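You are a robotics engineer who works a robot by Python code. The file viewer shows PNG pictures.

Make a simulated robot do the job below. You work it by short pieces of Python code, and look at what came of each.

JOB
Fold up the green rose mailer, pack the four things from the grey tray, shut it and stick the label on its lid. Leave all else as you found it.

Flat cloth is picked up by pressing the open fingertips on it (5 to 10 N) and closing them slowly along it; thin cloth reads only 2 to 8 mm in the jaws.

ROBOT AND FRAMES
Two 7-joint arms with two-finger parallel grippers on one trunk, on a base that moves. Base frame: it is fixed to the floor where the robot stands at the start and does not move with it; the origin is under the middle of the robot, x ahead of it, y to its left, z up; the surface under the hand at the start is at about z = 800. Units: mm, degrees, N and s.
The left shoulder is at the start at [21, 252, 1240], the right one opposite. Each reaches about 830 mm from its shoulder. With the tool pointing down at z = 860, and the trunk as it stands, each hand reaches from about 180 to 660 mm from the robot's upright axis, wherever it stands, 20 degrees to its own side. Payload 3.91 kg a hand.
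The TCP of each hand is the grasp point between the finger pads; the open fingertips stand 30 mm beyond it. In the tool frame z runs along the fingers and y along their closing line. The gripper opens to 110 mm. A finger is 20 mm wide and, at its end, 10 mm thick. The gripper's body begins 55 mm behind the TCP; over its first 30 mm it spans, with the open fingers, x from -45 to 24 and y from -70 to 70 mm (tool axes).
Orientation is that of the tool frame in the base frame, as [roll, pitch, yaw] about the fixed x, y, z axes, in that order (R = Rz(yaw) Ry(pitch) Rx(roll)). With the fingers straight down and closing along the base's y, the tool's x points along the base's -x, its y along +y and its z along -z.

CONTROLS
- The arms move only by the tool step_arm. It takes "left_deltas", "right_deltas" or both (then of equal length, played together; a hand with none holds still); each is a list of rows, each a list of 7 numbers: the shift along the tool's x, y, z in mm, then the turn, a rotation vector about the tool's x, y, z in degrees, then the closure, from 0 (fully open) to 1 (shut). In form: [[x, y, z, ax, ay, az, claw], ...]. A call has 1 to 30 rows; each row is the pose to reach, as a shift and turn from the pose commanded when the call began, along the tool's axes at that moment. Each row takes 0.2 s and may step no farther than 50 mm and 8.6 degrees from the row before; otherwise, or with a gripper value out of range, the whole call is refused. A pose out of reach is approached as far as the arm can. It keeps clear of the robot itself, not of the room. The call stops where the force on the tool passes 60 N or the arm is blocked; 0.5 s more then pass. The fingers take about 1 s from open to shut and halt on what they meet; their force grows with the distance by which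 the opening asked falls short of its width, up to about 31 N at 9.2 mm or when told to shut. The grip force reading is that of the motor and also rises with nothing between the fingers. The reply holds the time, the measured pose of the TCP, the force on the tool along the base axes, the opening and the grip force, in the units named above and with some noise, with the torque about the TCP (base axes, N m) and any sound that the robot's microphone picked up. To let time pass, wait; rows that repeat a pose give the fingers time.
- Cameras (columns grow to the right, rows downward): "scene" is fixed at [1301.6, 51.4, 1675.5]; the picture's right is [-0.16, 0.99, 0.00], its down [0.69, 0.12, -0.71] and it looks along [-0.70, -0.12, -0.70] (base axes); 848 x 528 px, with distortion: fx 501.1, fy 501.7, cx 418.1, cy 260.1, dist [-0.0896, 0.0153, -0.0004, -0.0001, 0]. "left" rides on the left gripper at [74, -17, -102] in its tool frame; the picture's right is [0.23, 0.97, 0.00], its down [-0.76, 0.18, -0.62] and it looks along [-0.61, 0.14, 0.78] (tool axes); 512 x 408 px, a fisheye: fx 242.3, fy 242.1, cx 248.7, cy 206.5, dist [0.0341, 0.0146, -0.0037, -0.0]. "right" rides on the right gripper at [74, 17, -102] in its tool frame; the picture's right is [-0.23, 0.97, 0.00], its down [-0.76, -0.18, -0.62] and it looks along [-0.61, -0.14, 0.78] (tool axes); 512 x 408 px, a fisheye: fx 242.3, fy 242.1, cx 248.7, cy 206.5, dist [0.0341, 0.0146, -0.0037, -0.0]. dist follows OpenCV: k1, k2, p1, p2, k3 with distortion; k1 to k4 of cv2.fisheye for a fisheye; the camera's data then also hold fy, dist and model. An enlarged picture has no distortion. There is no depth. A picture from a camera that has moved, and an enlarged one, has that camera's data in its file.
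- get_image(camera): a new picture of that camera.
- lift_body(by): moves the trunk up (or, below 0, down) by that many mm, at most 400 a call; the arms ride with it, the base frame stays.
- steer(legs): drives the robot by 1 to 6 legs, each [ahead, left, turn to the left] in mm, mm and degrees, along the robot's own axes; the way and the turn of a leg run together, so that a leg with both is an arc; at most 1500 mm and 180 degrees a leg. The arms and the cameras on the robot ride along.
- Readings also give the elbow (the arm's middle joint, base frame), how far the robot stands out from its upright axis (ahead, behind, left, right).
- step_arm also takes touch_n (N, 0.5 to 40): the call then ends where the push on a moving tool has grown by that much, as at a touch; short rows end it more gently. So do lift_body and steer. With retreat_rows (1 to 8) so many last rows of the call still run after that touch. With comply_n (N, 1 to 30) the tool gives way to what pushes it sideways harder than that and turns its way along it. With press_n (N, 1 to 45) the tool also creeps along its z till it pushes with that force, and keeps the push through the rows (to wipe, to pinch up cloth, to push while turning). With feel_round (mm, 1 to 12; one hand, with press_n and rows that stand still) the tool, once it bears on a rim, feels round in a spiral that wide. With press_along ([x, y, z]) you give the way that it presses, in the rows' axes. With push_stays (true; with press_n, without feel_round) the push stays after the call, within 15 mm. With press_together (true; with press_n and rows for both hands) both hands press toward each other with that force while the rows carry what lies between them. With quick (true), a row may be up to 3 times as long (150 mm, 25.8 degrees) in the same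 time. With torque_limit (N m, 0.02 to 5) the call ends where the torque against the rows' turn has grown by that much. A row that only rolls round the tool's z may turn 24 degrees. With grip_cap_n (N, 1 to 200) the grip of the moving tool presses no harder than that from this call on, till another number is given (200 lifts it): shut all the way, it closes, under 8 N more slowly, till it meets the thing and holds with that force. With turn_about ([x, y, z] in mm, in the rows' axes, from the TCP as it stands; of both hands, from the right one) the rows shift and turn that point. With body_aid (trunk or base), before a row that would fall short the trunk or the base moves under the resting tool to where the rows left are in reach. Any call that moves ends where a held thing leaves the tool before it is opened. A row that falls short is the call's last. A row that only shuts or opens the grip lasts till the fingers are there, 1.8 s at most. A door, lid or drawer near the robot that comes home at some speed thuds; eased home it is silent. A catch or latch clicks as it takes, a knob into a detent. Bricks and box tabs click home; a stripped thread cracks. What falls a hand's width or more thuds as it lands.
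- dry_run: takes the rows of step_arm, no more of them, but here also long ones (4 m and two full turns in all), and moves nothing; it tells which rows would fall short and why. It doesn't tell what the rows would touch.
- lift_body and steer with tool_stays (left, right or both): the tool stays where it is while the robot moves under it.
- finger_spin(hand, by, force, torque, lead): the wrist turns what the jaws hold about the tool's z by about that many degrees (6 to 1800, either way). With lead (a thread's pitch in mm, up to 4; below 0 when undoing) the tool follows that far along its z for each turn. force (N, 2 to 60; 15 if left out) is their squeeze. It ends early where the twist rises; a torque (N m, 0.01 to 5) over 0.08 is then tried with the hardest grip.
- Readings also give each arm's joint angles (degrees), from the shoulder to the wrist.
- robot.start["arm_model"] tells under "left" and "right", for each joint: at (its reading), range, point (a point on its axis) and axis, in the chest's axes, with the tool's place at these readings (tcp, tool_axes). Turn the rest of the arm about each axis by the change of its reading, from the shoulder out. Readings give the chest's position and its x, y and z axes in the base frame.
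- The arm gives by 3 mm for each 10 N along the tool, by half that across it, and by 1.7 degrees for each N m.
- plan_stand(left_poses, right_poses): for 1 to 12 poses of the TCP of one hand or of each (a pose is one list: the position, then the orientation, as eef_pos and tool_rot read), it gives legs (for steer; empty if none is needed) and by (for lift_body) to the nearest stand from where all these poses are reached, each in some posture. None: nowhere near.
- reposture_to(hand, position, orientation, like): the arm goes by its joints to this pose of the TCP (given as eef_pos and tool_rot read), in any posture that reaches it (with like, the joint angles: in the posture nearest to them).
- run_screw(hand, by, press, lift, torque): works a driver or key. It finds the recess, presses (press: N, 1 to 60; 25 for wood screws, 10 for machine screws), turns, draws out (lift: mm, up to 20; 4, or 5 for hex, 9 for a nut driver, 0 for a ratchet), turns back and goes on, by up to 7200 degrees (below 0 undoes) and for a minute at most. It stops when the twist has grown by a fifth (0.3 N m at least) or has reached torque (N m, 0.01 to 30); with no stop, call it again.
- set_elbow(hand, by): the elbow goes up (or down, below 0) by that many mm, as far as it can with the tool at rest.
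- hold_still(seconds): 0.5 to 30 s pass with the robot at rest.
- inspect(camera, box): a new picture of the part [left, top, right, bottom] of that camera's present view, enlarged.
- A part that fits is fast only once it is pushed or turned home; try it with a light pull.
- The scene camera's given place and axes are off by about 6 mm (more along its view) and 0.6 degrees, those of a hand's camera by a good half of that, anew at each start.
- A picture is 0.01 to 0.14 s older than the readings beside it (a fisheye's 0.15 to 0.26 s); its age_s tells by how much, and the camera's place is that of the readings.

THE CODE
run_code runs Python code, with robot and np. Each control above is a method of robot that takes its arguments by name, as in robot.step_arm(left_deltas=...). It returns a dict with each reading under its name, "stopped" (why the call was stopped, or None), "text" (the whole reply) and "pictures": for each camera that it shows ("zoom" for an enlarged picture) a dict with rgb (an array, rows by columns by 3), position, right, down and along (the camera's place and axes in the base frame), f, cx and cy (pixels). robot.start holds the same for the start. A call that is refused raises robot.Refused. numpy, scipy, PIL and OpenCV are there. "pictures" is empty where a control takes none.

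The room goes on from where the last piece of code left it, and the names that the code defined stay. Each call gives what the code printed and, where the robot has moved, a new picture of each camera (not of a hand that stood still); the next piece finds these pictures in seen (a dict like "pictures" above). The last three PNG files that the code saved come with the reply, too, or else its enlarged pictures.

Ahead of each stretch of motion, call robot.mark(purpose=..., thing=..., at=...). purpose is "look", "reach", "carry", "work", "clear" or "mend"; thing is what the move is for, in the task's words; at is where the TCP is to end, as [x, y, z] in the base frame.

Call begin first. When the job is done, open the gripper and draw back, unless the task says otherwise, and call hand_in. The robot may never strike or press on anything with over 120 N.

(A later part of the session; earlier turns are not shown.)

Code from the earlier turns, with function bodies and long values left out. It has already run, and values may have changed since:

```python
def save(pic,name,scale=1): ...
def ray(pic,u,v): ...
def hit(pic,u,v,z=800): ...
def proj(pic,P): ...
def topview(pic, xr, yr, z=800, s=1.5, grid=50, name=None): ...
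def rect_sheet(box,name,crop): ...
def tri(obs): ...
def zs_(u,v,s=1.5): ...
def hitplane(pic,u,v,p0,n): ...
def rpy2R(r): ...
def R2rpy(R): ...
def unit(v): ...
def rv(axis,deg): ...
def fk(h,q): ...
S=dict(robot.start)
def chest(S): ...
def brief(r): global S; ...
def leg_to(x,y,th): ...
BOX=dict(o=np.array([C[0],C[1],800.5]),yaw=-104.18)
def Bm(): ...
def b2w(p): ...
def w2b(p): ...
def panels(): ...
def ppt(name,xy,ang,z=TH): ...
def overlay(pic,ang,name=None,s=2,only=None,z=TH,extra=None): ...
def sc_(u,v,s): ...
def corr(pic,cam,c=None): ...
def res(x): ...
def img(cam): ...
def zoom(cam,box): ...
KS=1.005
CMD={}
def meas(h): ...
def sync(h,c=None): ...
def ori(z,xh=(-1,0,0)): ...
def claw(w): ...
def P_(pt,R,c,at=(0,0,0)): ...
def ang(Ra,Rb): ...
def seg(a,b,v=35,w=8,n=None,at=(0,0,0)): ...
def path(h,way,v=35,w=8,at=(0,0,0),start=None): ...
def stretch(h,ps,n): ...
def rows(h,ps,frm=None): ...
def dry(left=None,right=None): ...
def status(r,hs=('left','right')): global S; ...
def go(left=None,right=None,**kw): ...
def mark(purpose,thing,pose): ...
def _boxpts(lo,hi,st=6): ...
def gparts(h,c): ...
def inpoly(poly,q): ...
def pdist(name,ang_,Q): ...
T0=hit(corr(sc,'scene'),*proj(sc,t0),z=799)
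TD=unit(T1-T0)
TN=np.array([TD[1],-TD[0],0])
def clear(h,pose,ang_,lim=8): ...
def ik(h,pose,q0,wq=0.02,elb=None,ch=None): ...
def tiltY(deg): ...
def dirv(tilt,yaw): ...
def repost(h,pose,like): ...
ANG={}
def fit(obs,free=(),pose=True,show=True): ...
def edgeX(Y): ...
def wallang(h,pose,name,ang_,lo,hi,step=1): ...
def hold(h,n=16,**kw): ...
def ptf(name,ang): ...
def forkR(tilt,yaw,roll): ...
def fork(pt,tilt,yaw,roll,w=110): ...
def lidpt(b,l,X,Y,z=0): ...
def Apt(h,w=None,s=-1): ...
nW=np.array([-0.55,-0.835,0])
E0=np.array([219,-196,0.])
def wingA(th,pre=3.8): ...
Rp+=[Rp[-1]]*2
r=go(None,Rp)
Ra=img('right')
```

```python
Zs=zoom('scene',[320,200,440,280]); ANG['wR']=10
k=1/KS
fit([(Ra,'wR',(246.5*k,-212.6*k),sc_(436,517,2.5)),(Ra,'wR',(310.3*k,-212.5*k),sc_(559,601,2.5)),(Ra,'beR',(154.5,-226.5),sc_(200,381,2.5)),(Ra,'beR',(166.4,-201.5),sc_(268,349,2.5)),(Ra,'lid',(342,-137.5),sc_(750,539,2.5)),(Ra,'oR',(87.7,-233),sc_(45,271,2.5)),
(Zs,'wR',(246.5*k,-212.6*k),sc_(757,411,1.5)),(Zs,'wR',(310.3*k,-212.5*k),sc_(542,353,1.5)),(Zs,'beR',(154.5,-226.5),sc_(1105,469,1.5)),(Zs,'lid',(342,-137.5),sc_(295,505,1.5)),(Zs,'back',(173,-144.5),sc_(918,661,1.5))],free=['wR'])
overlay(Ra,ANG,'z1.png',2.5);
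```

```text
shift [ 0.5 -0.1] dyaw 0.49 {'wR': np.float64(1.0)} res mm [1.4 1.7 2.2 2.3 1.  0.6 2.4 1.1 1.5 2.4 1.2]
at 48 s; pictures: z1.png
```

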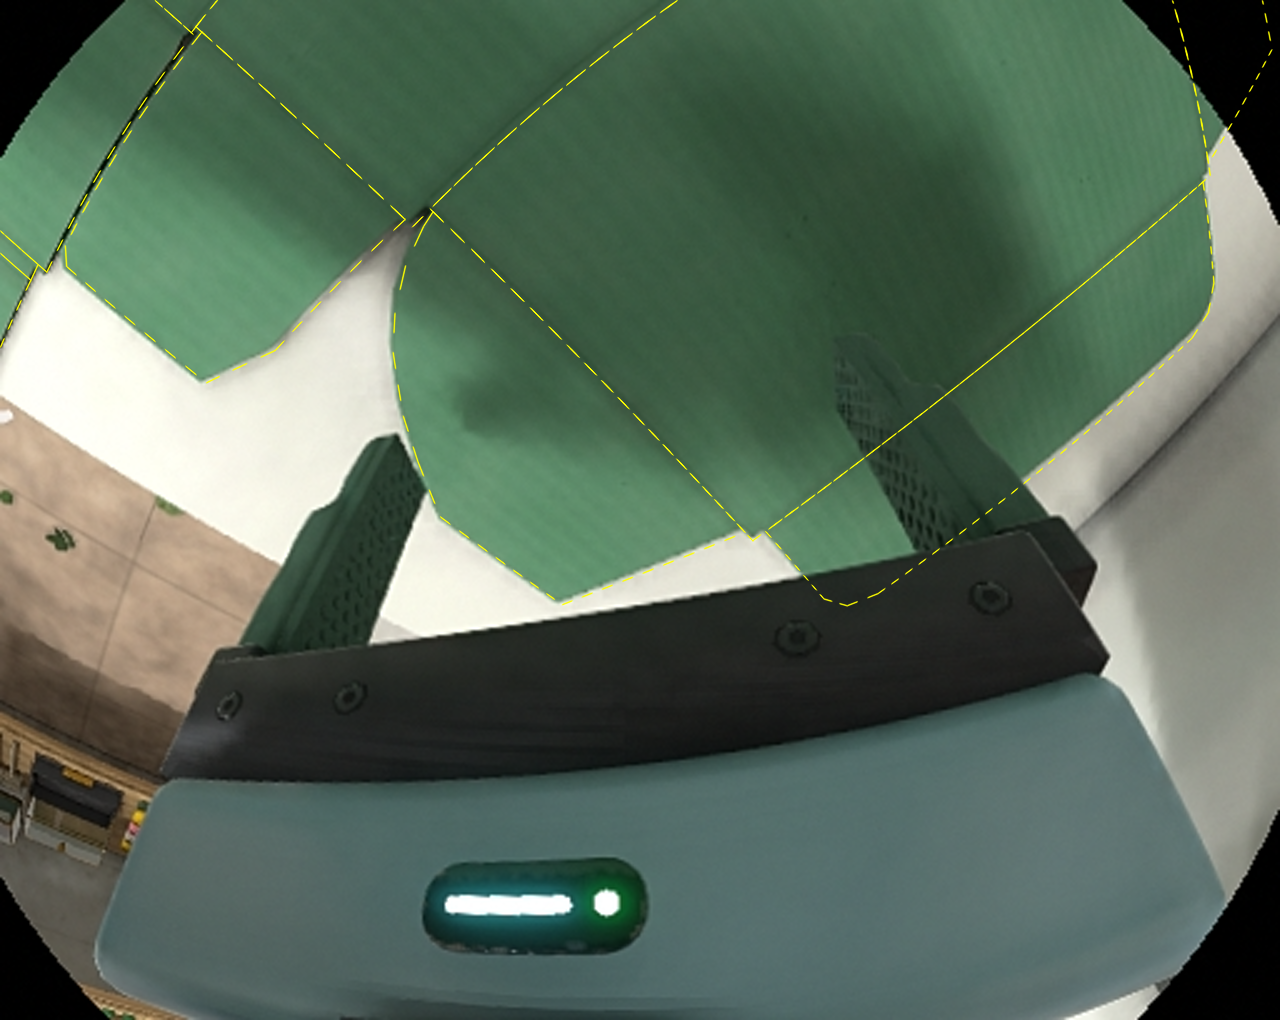

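```python
ANG['wR']=0
sync('left'); p,R,c=CMD['left']; d=Bm()@np.array([0,-48,0]); al=[float(v) for v in R.T@np.array([0,0,-1.0])]
Lp=[CMD['left']]*2+seg(CMD['left'],(p+d,R,c),n=7)+[(p+d,R,c)]
print(rows('left',Lp)[-1]); dry(Lp)
mark('mend','mailer blank, slid until the wing overhangs',Lp[-1])
La0=img('left')
r=go(Lp,press_n=28,push_stays=True,press_along=al); sync('left')
BOX['o']=BOX['o']+d
Ra=img('right'); Zs=zoom('scene',[270,190,550,400]); overlay(Ra,ANG,'z1.png',2.5); overlay(Zs,ANG,'z2.png',2);
```

```text
[-0.22160022960449144, -47.99943884535946, 0.06902078552928399, 0.0, 0.0, 0.0, 0.0]
DRY: every row is in reach
t=50.6 stopped: None {'left_still pressing with': 28, "left joints allow a turn about the tool's z of": [230.0, -120.0]}
   left tcp(box) [-57.9  22.7  34.5] tip [-49.   22.6   5.9] F(box) [ 0.6  7.8 27.6] w 109.9 g 0.0 dev [0.3 2.7 0.8] 0.1 q [ 64.  14. -96. 112.  33. -94. 102.]
at 51 s; pictures: scene, left, z1.png, z2.png
```

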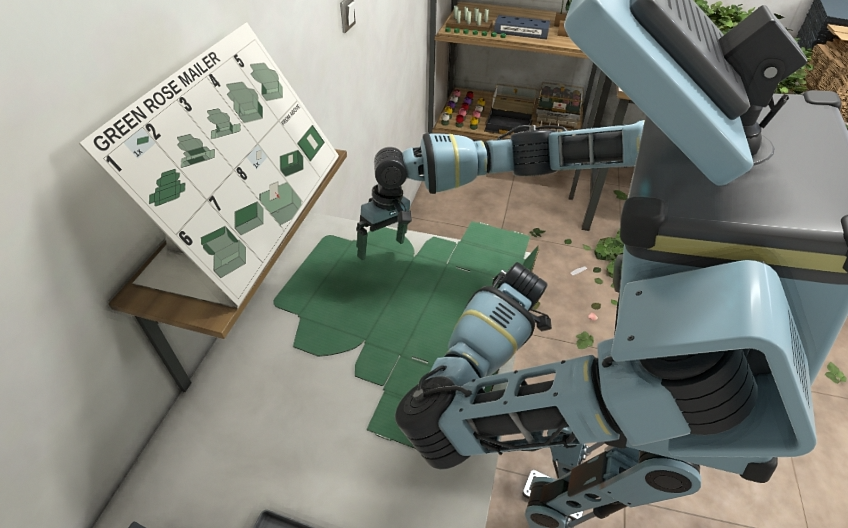

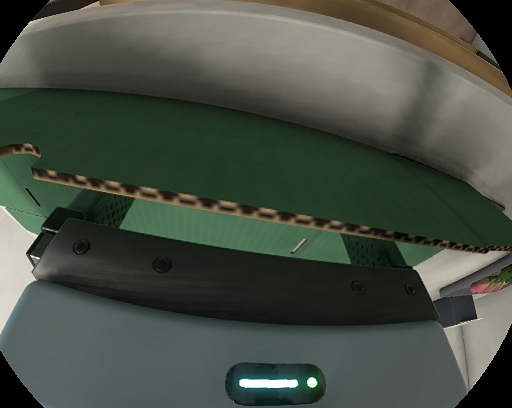

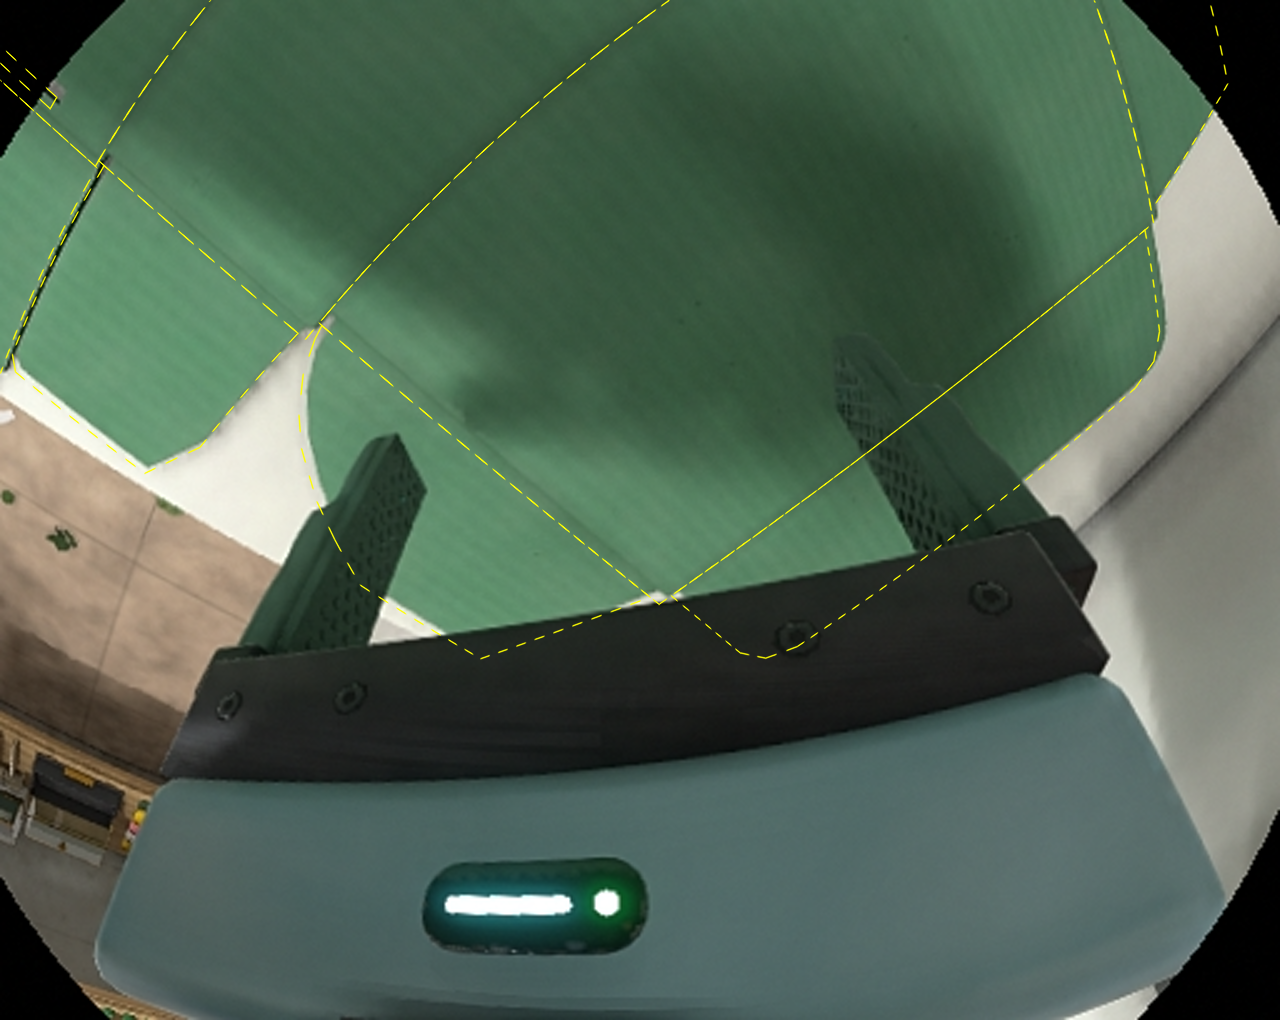

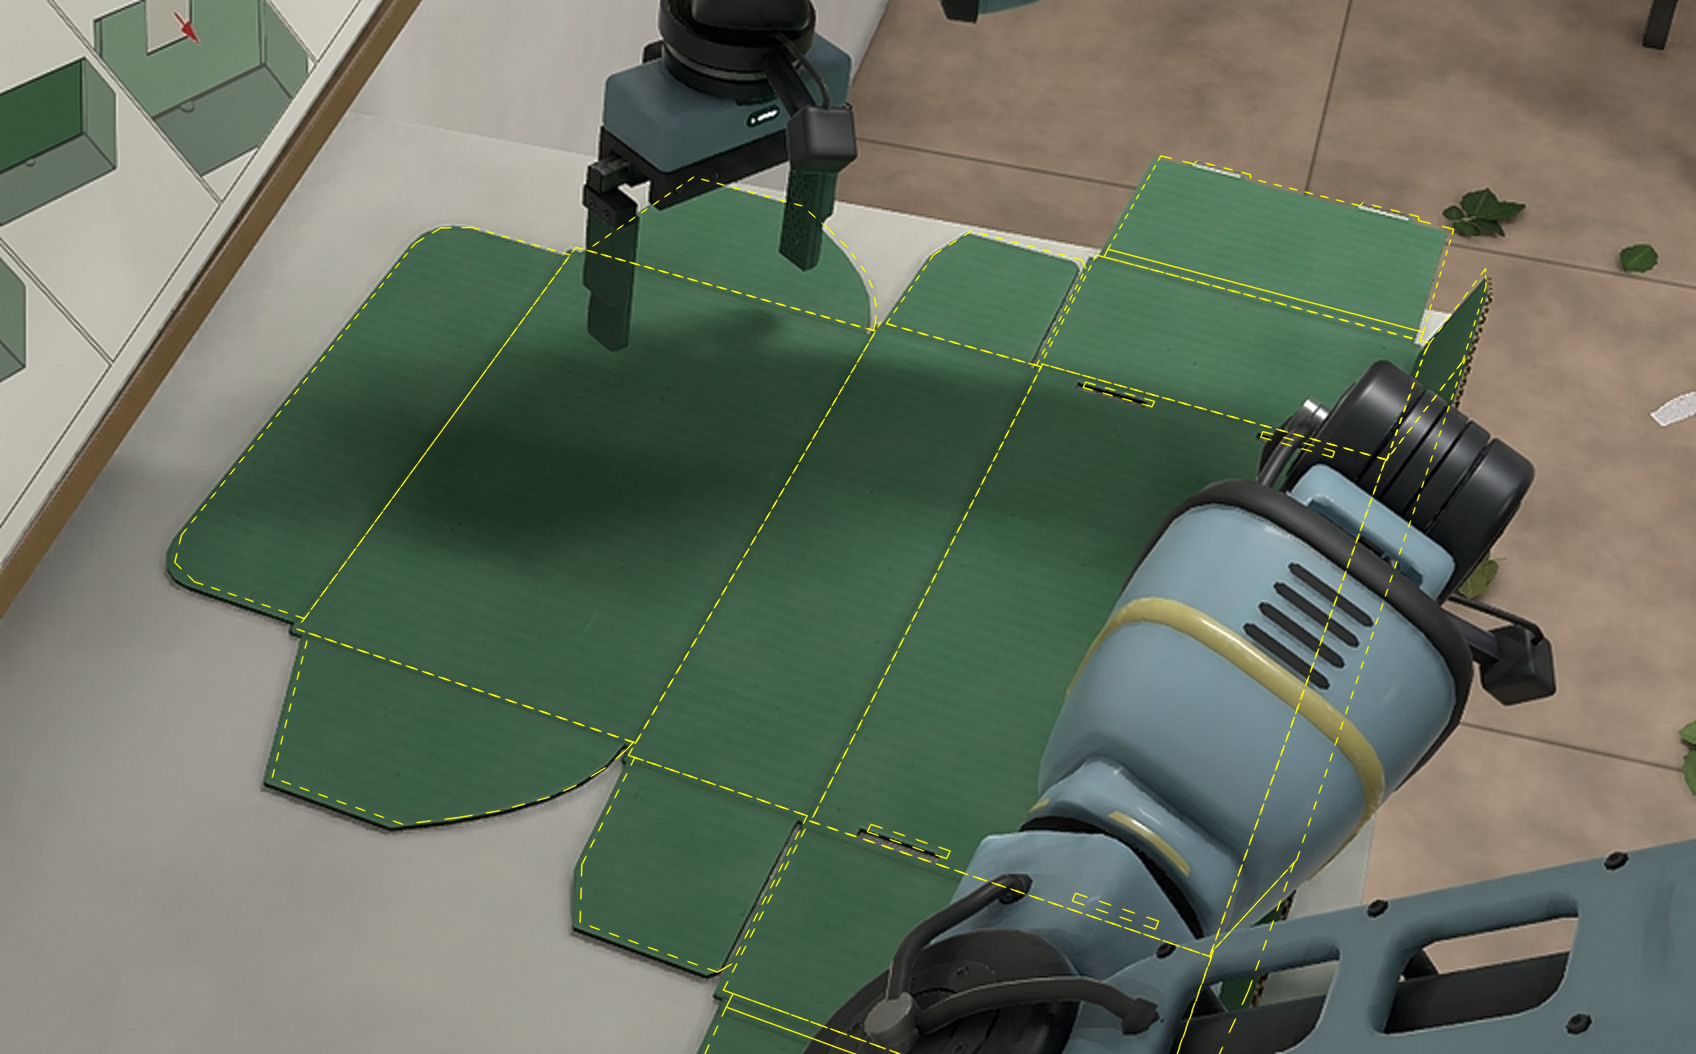

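```python
BOX['o']=BOX['o']+Bm()@np.array([0.5,2.7,0])
p,R,c=CMD['left']; d=Bm()@np.array([2,-55,0]); p_before=p.copy()
Lp=seg(CMD['left'],(p+d,R,c),n=7)+[(p+d,R,c)]
dry(Lp)
mark('mend','mailer blank, slid until the wing overhangs',Lp[-1])
r=go(Lp,press_n=26,push_stays=True,press_along=al); sync('left')
dd=CMD['left'][0]-p_before; dd[2]=0; BOX['o']=BOX['o']+dd
Ra=img('right'); Zs=zoom('scene',[270,190,550,400]); overlay(Ra,ANG,'z1.png',2.5); overlay(Zs,ANG,'z2.png',2);
```

```text
DRY: every row is in reach
t=52.4 stopped: None {'left_still pressing with': 26, "left joints allow a turn about the tool's z of": [230.0, -110.0]}
   left tcp(box) [-57.   11.7  33.7] tip [-48.1  11.7   5.1] F(box) [-0.3  8.4 26.4] w 109.9 g 0.0 dev [-0.6 -1.2 -0.8] 0.0 q [ 63.   5. -95. 103.  33. -95. 101.]
at 52 s; pictures: scene, left, z1.png, z2.png
```

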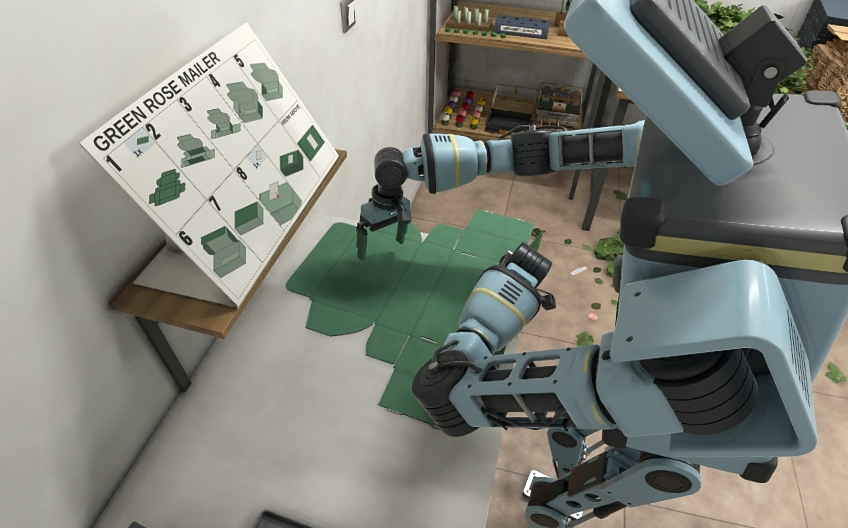

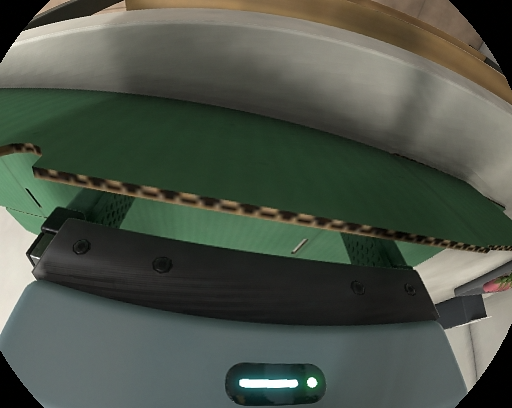

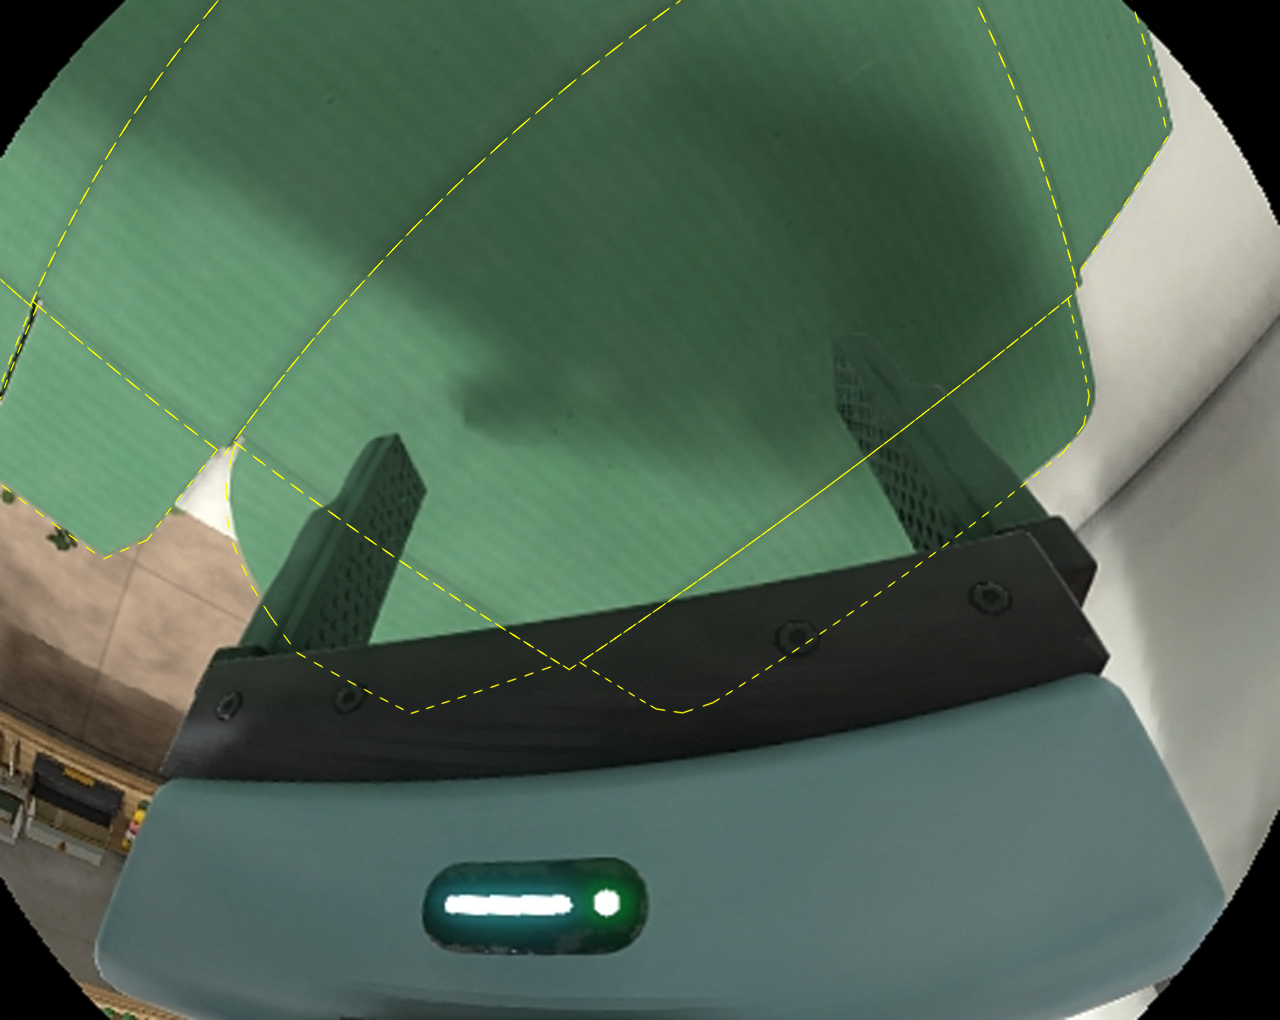

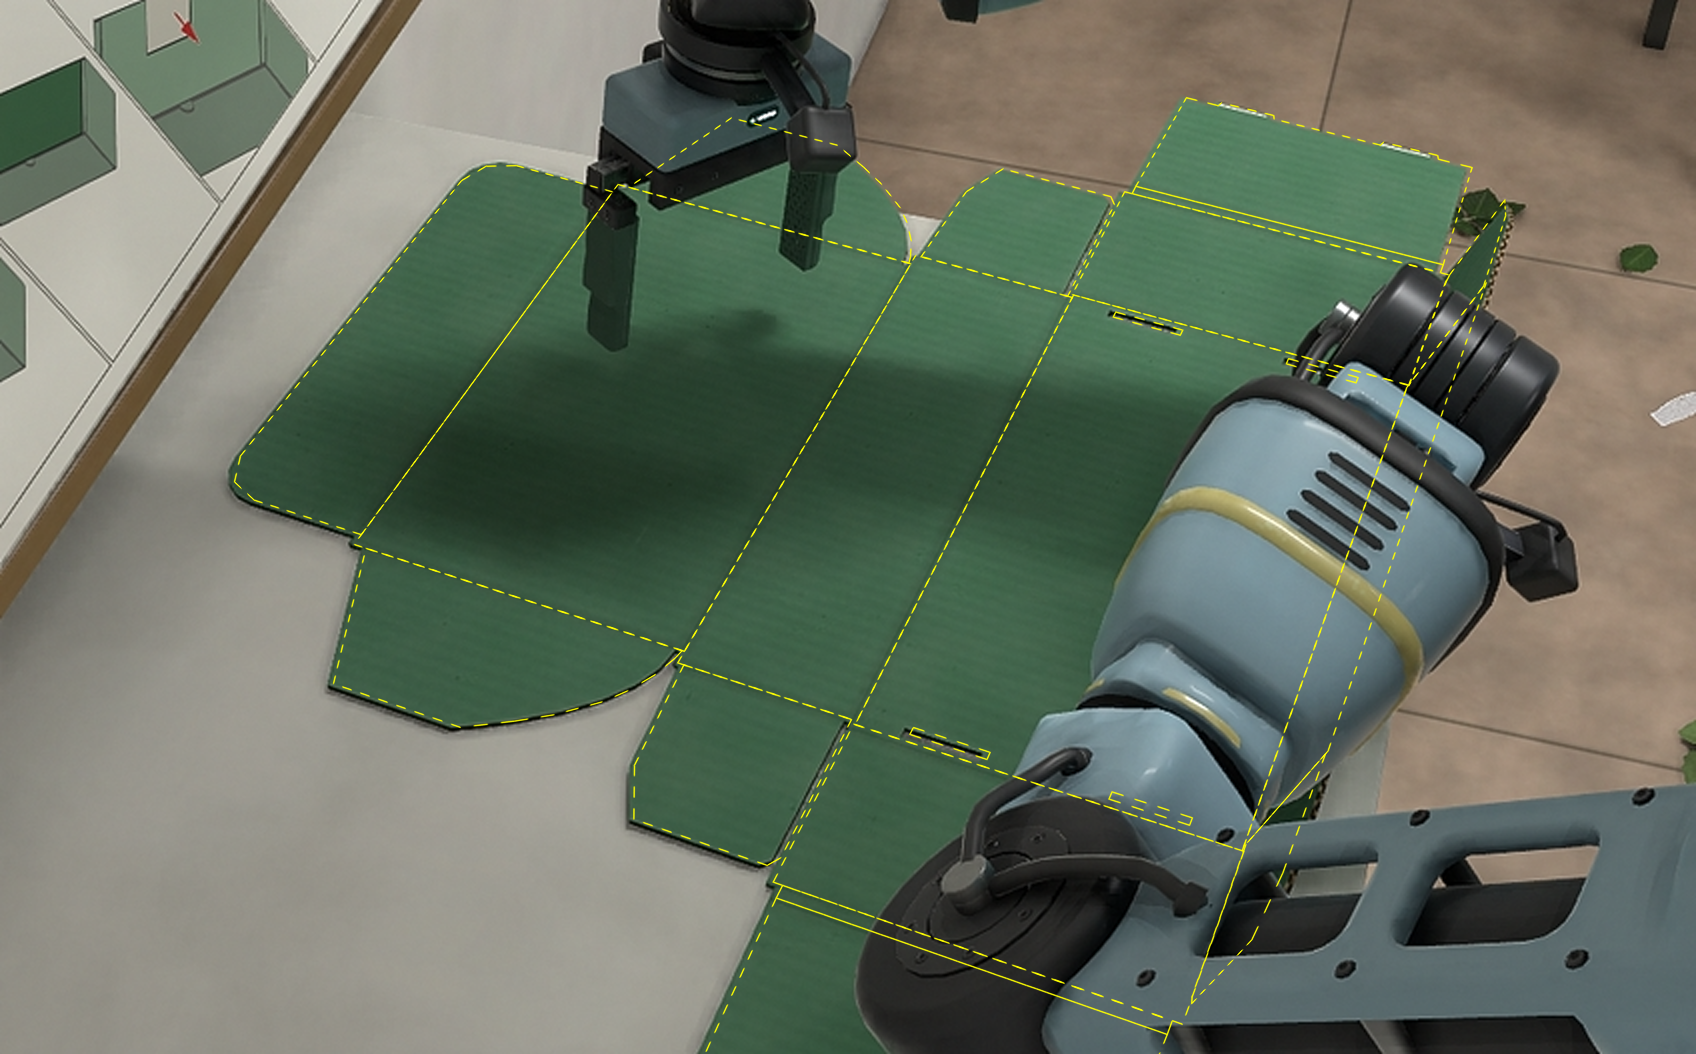

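```python
BOX['o']=BOX['o']+Bm()@np.array([0.5,0.8,0])
print('table end',w2b(hit(Ra,*sc_(176,507,2.5),z=800)),w2b(hit(Ra,*sc_(231,539,2.5),z=800)),'corner',w2b(T0),'elbow L',w2b(S['left_elbow']))
def fork(pt,tilt,yaw,roll,w=110,pitch=0): return P_(pt,rv([1,0,0],-pitch)@forkR(tilt,yaw,roll),claw(w),(0,-w/2,30))
steps=[('out',fork((208,-215,32),35,-25,0),{}),
('down',fork((212,-216,-16),56,-25,0),{}),
('under',fork((226,-178,-20),60,-25,0),{}),
('lift',fork((224,-177,16),62,-22,3),{'wR':22,'back':4,'lid':-5}),
('slide',fork((208,-158,27),66,-16,10),{'wR':28,'back':12,'lid':-10}),
('in',fork(lidpt(24,-8,196,-131),69,-10,18),{'wR':22,'back':24,'lid':-8}),
('45',fork(lidpt(45,-5,192,-129),74,-3,35,95),{'wR':16,'back':45,'lid':-5}),
('70',fork(lidpt(70,5,192,-129),78,0,50,75),{'wR':12,'back':70,'lid':5}),
('95',fork(lidpt(95,12,192,-129),80,0,60,65,4),{'wR':12,'back':95,'lid':12}),
('115',fork(lidpt(115,0,192,-129),82,0,62,65,8),{'wR':10,'back':115,'lid':0}),
('138',fork(lidpt(138,-24,192,-129),84,0,62,65,14),{'wR':10,'back':138,'lid':-24})]
q=S['right_joint angles']
for n,pose,a in steps:
    q,e,el=ik('right',pose,q,elb=280); print(n,w2b(pose[0]),np.round(q),'%.0f'%e,np.round(el),clear('right',pose,{**ANG,**a},8))
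Rp=path('right',[s[1] for s in steps[:7]],v=25); print(len(Rp)); dry(None,Rp);
print([clear('right',q,ANG,4) for q in path('right',[s[1] for s in steps[:3]],v=25)])
```

```text
table end [ 169.7 -182.7   -0.3] [ 194.2 -180.    -0.3] corner [ -98.6 -210.3   -1.3] elbow L [-76.7 372.4 226.4]
out [ 219.8 -189.8   88.1] [ 53.  11.  11.  60.  36. -95.  13.] 2 [-122. -194.  210.] []
down [ 214.5 -210.7   46.4] [ 52.  15.  17.  43.  56. -86.  -5.] 3 [-131. -222.  213.] []
under [ 226.6 -176.6   42.6] [ 53.  13.  15.  40.  61. -82.  -6.] 4 [-126. -210.  213.] ['f--wR 7', 'f--TABLE 0']
lift [ 220.5 -177.6   78.5] [ 51.  13.  16.  47.  63. -88.  -5.] 3 [-133. -211.  206.] ['f--wR 2', 'f--TABLE 8']
slide [ 195.8 -162.8   88.3] [ 47.  12.  17.  53.  69. -92. -12.] 2 [-150. -207.  190.] ['f--wR 2']
in [ 167.9 -139.2  100. ] [ 42.  10.  17.  61.  73. -97. -18.] 2 [-170. -195.  171.] ['f--lid 0', 'f--wR 0']
45 [ 132.8 -144.7  117.2] [  38.   11.   20.   66.   80. -103.  -34.] 2 [-188. -197.  160.] ['f--back 7', 'f--lid 0', 'f--wR 0', 'body-beR 7']
70 [  91.7 -150.5  128.5] [  33.   10.   24.   74.   84. -109.  -46.] 1 [-213. -191.  145.] ['f--back 7', 'f--lid 0', 'f--wR 0', 'body-beR 6']
95 [  45.2 -151.5  127.6] [  27.    7.   27.   85.   85. -113.  -53.] 1 [-248. -179.  128.] ['f--back 5', 'f--lid 0', 'f--wR 0', 'body-wR 0', 'side-wR 0']
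115 [  13.9 -151.6  119.4] [  22.    7.   28.   90.   85. -115.  -55.] 1 [-273. -178.  121.] ['f--back 5', 'f--lid 0', 'f--wR 0', 'body-wR 0', 'side-wR 0']
138 [ -12.7 -150.6  101.2] [  18.    9.   26.   94.   83. -115.  -57.] 1 [-299. -184.  117.] ['f--back 4', 'f--lid 0', 'f--wR 0', 'body-wR 0', 'side-wR 0']
21
DRY: every row is in reach
[[], [], [], [], [], [], [], [], [], [], [], ['f--TABLE 0']]
at 52 s; pictures: scene
```

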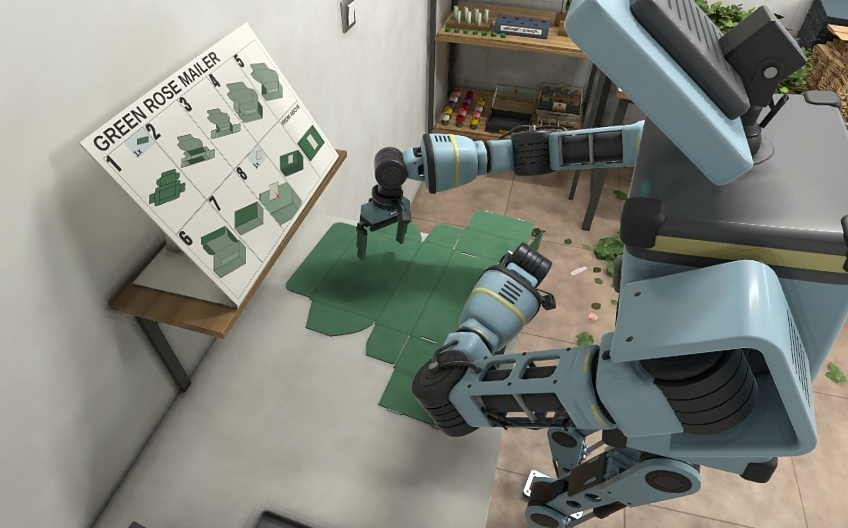

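```python
T0=T0+TD*(-6)
w1=[fork((210,-218,32),35,-25,0),fork((220,-222,-16),56,-25,0),fork((238,-184,-21),60,-25,0),fork((236,-183,17),62,-22,3)+(13,),fork((222,-166,27),65,-18,8)+(13,)]
Rp=path('right',w1,v=28); d=dry(None,Rp)
if 'every row' in d['text']:
    mark('reach','lid wing of the mailer',w1[2])
    r=go(None,Rp); print(Apt('right'))
    Ra=img('right'); Zs=zoom('scene',[290,150,480,300]); a={**ANG,'wR':25,'back':8,'lid':-8}; overlay(Ra,a,'z1.png',2.5); overlay(Zs,a,'z2.png',2);
```

```text
DRY: every row is in reach
t=56.2 stopped: None {'left_still pressing with': 26, "right joints allow a turn about the tool's z of": [190.0, -160.0]}
   right tcp(box) [ 211.8 -171.2   88.1] tip [ 221.9 -145.5   76.5] F(box) [ 0.6 -3.3 -1.7] w 109.9 g 1.2 dev [-0.3 -1.4 -0.6] 0.6 q [ 53.  30. -26.  46. 108. -73. -12.]
[ 221.9 -168.    26.4]
at 56 s; pictures: scene, right, z1.png, z2.png
```

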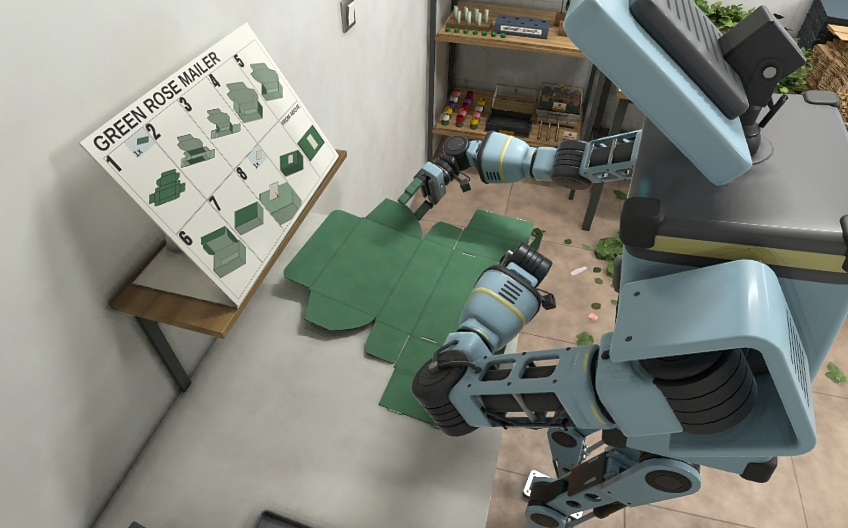

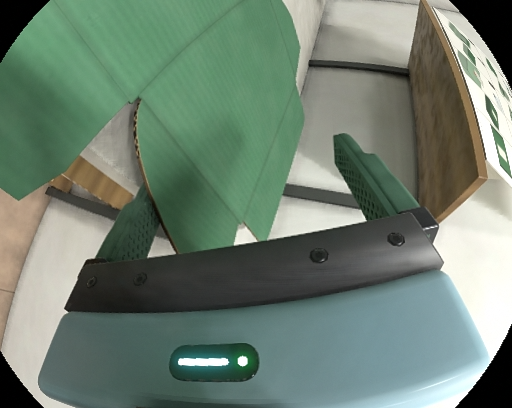

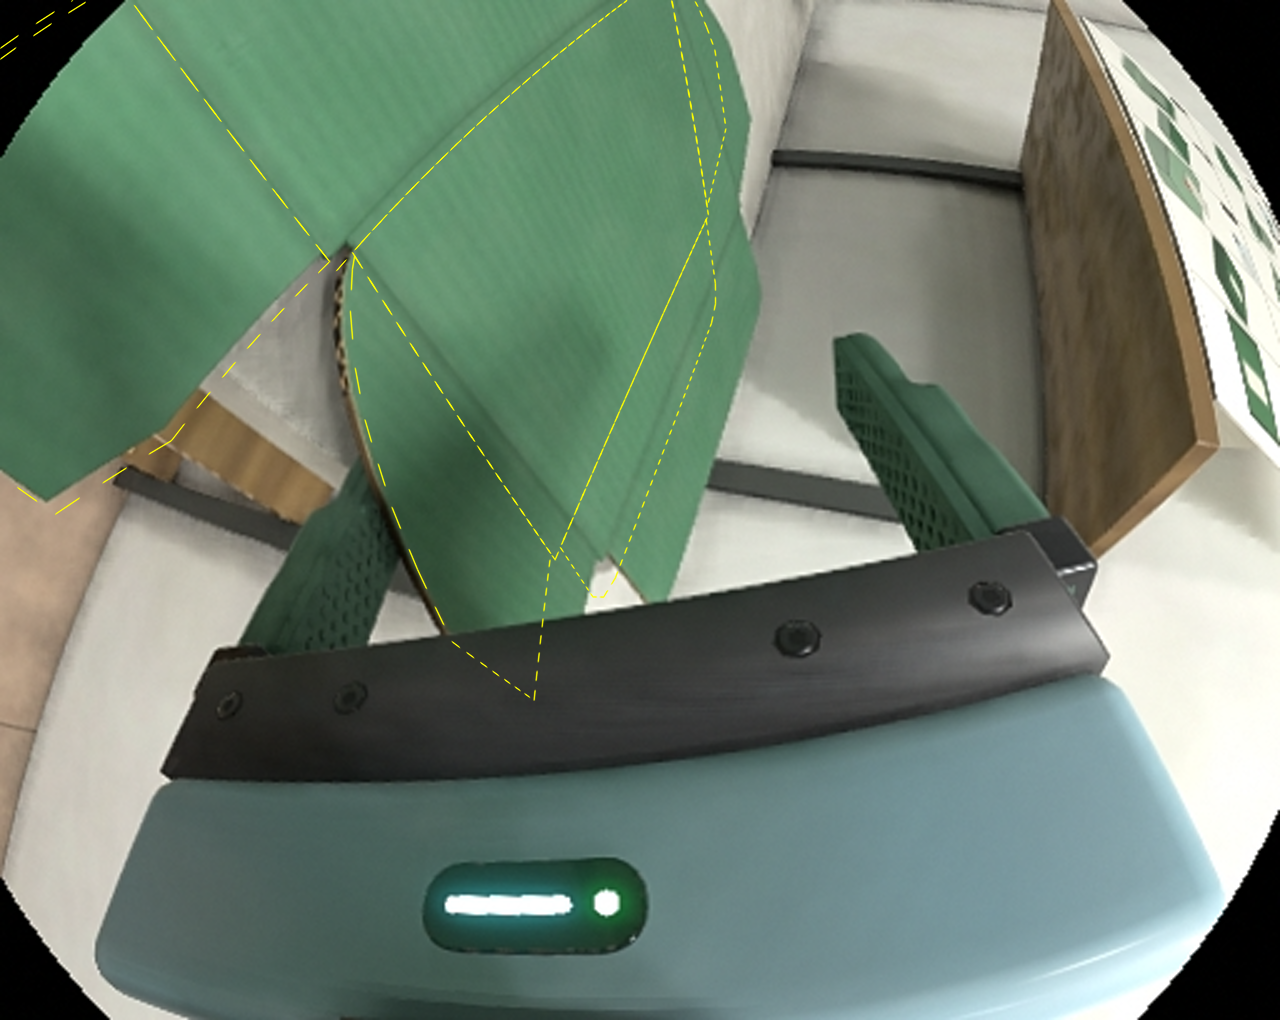

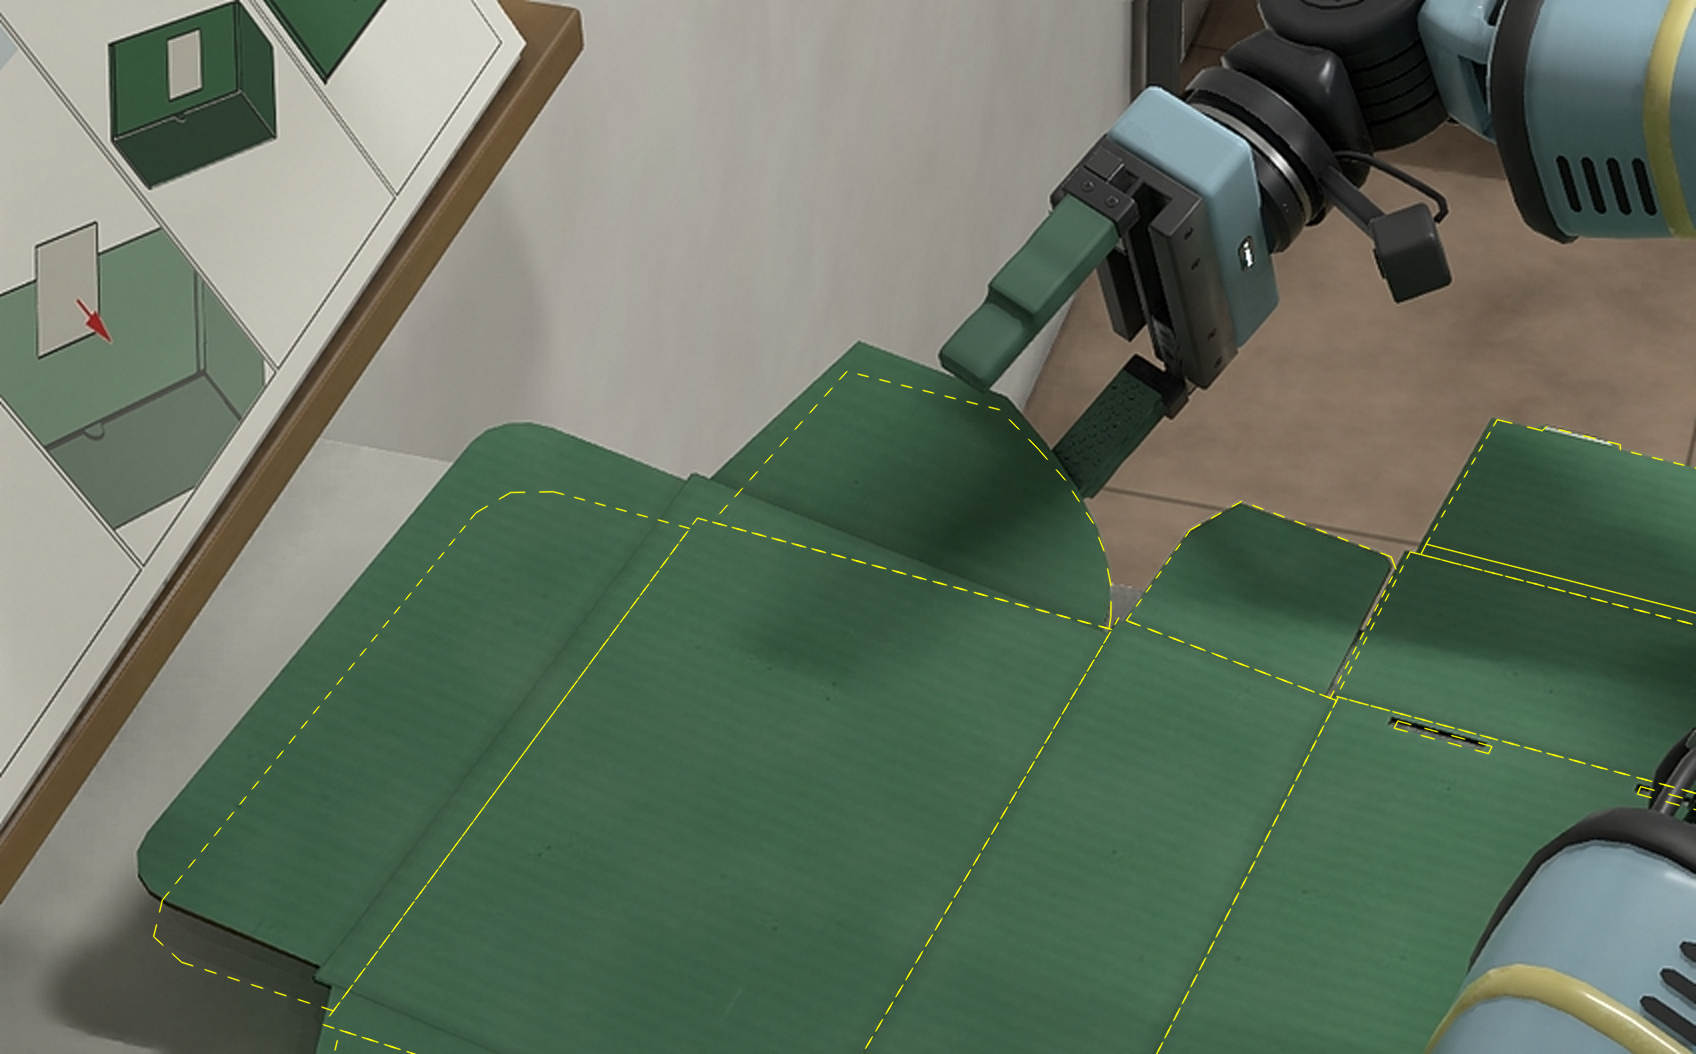

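```python
ANG.update(wR=25,back=8,lid=0); k=1/KS
fit([(Ra,'wR',(246.5*k,-212.6*k),sc_(449,634,2.5)),(Ra,'beR',(154.5,-226.5),sc_(46,501,2.5)),(Ra,'lid',(342,-137.5),sc_(606,555,2.5)),(Ra,'back',(173,-144.5),sc_(335,254,2.5)),
(Zs,'wR',(246.5*k,-212.6*k),sc_(1004,397,2)),(Zs,'wR',(310.3*k,-212.5*k),sc_(859,341,2)),(Zs,'beR',(154.5,-226.5),sc_(1242,502,2)),(Zs,'lid',(342,-137.5),sc_(692,473,2)),(Zs,'lid',(342,137.5),sc_(314,978,2)),(Zs,'iR',(80.5,-322),sc_(1494,419,2)),(Zs,'base',(87,-146),sc_(1332,696,2))],free=['wR','back','lid'])
P,e=tri([(Ra,*sc_(1199,443,2.5)),(Zs,*sc_(583,48,2))]); print('shelf lower front near corner',w2b(P),e,'depth',(P-T0)@TN)
for Y in (-131,131):
    Pb=b2w((87.4,Y,3)); dd=(P-Pb)@TN; print(Y,np.hypot(dd/abs(TN@Bm()[:,0]),P[2]-Pb[2]))
steps=[('tilt',fork((220,-164,42),74,-18,14),{'wR':18,'back':14,'lid':0}),
('in',fork(lidpt(24,0,200,-131),74,-12,20),{'wR':17,'back':24,'lid':0}),
('45',fork(lidpt(45,0,192,-129),76,-3,38,95),{'wR':15,'back':45,'lid':0}),
('70',fork(lidpt(70,3,192,-129),78,0,54,75),{'wR':12,'back':70,'lid':3}),
('95',fork(lidpt(95,6,192,-130),80,0,68,65,4),{'wR':10,'back':95,'lid':6}),
('115',fork(lidpt(115,0,192,-132),82,0,76,65,10),{'wR':8,'back':115,'lid':0}),
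('138',fork(lidpt(138,-24,192,-132),84,0,78,65,18),{'wR':8,'back':138,'lid':-24})]
for n,pose,a in steps: print(n,w2b(pose[0]),clear('right',pose,{**ANG,**a},8))
Rp=path('right',[s[1] for s in steps],v=25); print(len(Rp)); dry(None,Rp);
```

```text
shift [-1.8  1. ] dyaw 0.38 {'wR': np.float64(20.3), 'back': np.float64(7.9), 'lid': np.float64(1.0)} res mm [2.7 2.9 3.2 2.4 3.6 1.4 1.2 1.1 1.9 1.  2.9]
shelf lower front near corner [308.3 -39.8 293.9] [0.8 0.8] depth 422.6810439881236
-131 371.37710457762546
131 354.19682231222765
tilt [ 201.1 -177.   100.3] ['f--wR 0']
in [ 167.9 -144.4  102.5] ['f--lid 0', 'f--wR 0']
45 [ 129.9 -146.6  116.3] ['f--back 7', 'f--lid 0', 'f--wR 0', 'body-beR 4']
70 [  90.4 -150.5  125.9] ['f--back 7', 'f--lid 0', 'f--wR 0', 'body-beR 6']
95 [  44.9 -152.9  123. ] ['f--back 6', 'f--lid 0', 'f--wR 0', 'body-wR 1', 'side-wR 5']
115 [  10.7 -155.3  112.1] ['f--back 5', 'f--lid 0', 'f--wR 0', 'body-wR 0', 'side-wR 1']
138 [ -16.1 -154.9   93.8] ['f--back 5', 'f--lid 0', 'f--wR 0', 'body-wR 0', 'side-wR 0']
16
DRY: every row is in reach
at 56 s; pictures: scene
```

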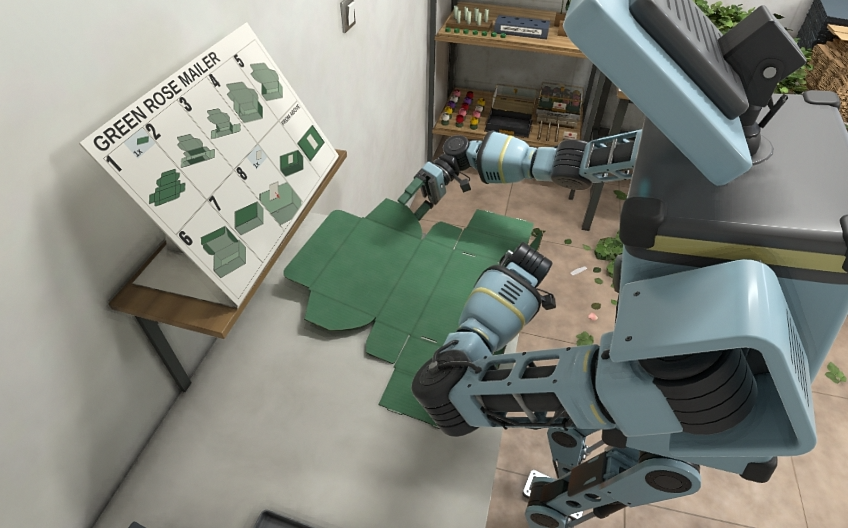

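```python
Rp=path('right',[s[1] for s in steps[:4]],v=15); Rp+=[Rp[-1]]*2
mark('work','back wall of the mailer',Rp[-1])
r=go(None,Rp); print(Apt('right'),np.array(r['right_mean force'])@Bm())
Ra=img('right'); Zs=zoom('scene',[290,110,560,380]); a={**ANG,**steps[3][2]}; overlay(Ra,a,'z1.png',2.5); overlay(Zs,a,'z2.png',2);
```

```text
t=59.1 stopped: None {'left_mean force': [8.48, 0.7, 25.34], 'left_still pressing with': 26, 'right_mean force': [-2.27, -3.25, -1.95], "right joints allow a turn about the tool's z of": [250.0, -120.0]}
   right tcp(box) [  89.4 -152.1  125.9] tip [  94.7 -122.8  122.1] F(box) [ 4.1 -0.9 -3.5] w 75.6 g 2.2 dev [-1.1 -1.5 -0. ] 0.7 q [ 30.  35. -12.  74. 120. -82. -56.]
[ 124.7 -131.1  100.6] [ 3.7 -1.5 -1.9]
at 59 s; pictures: scene, right, z1.png, z2.png
```

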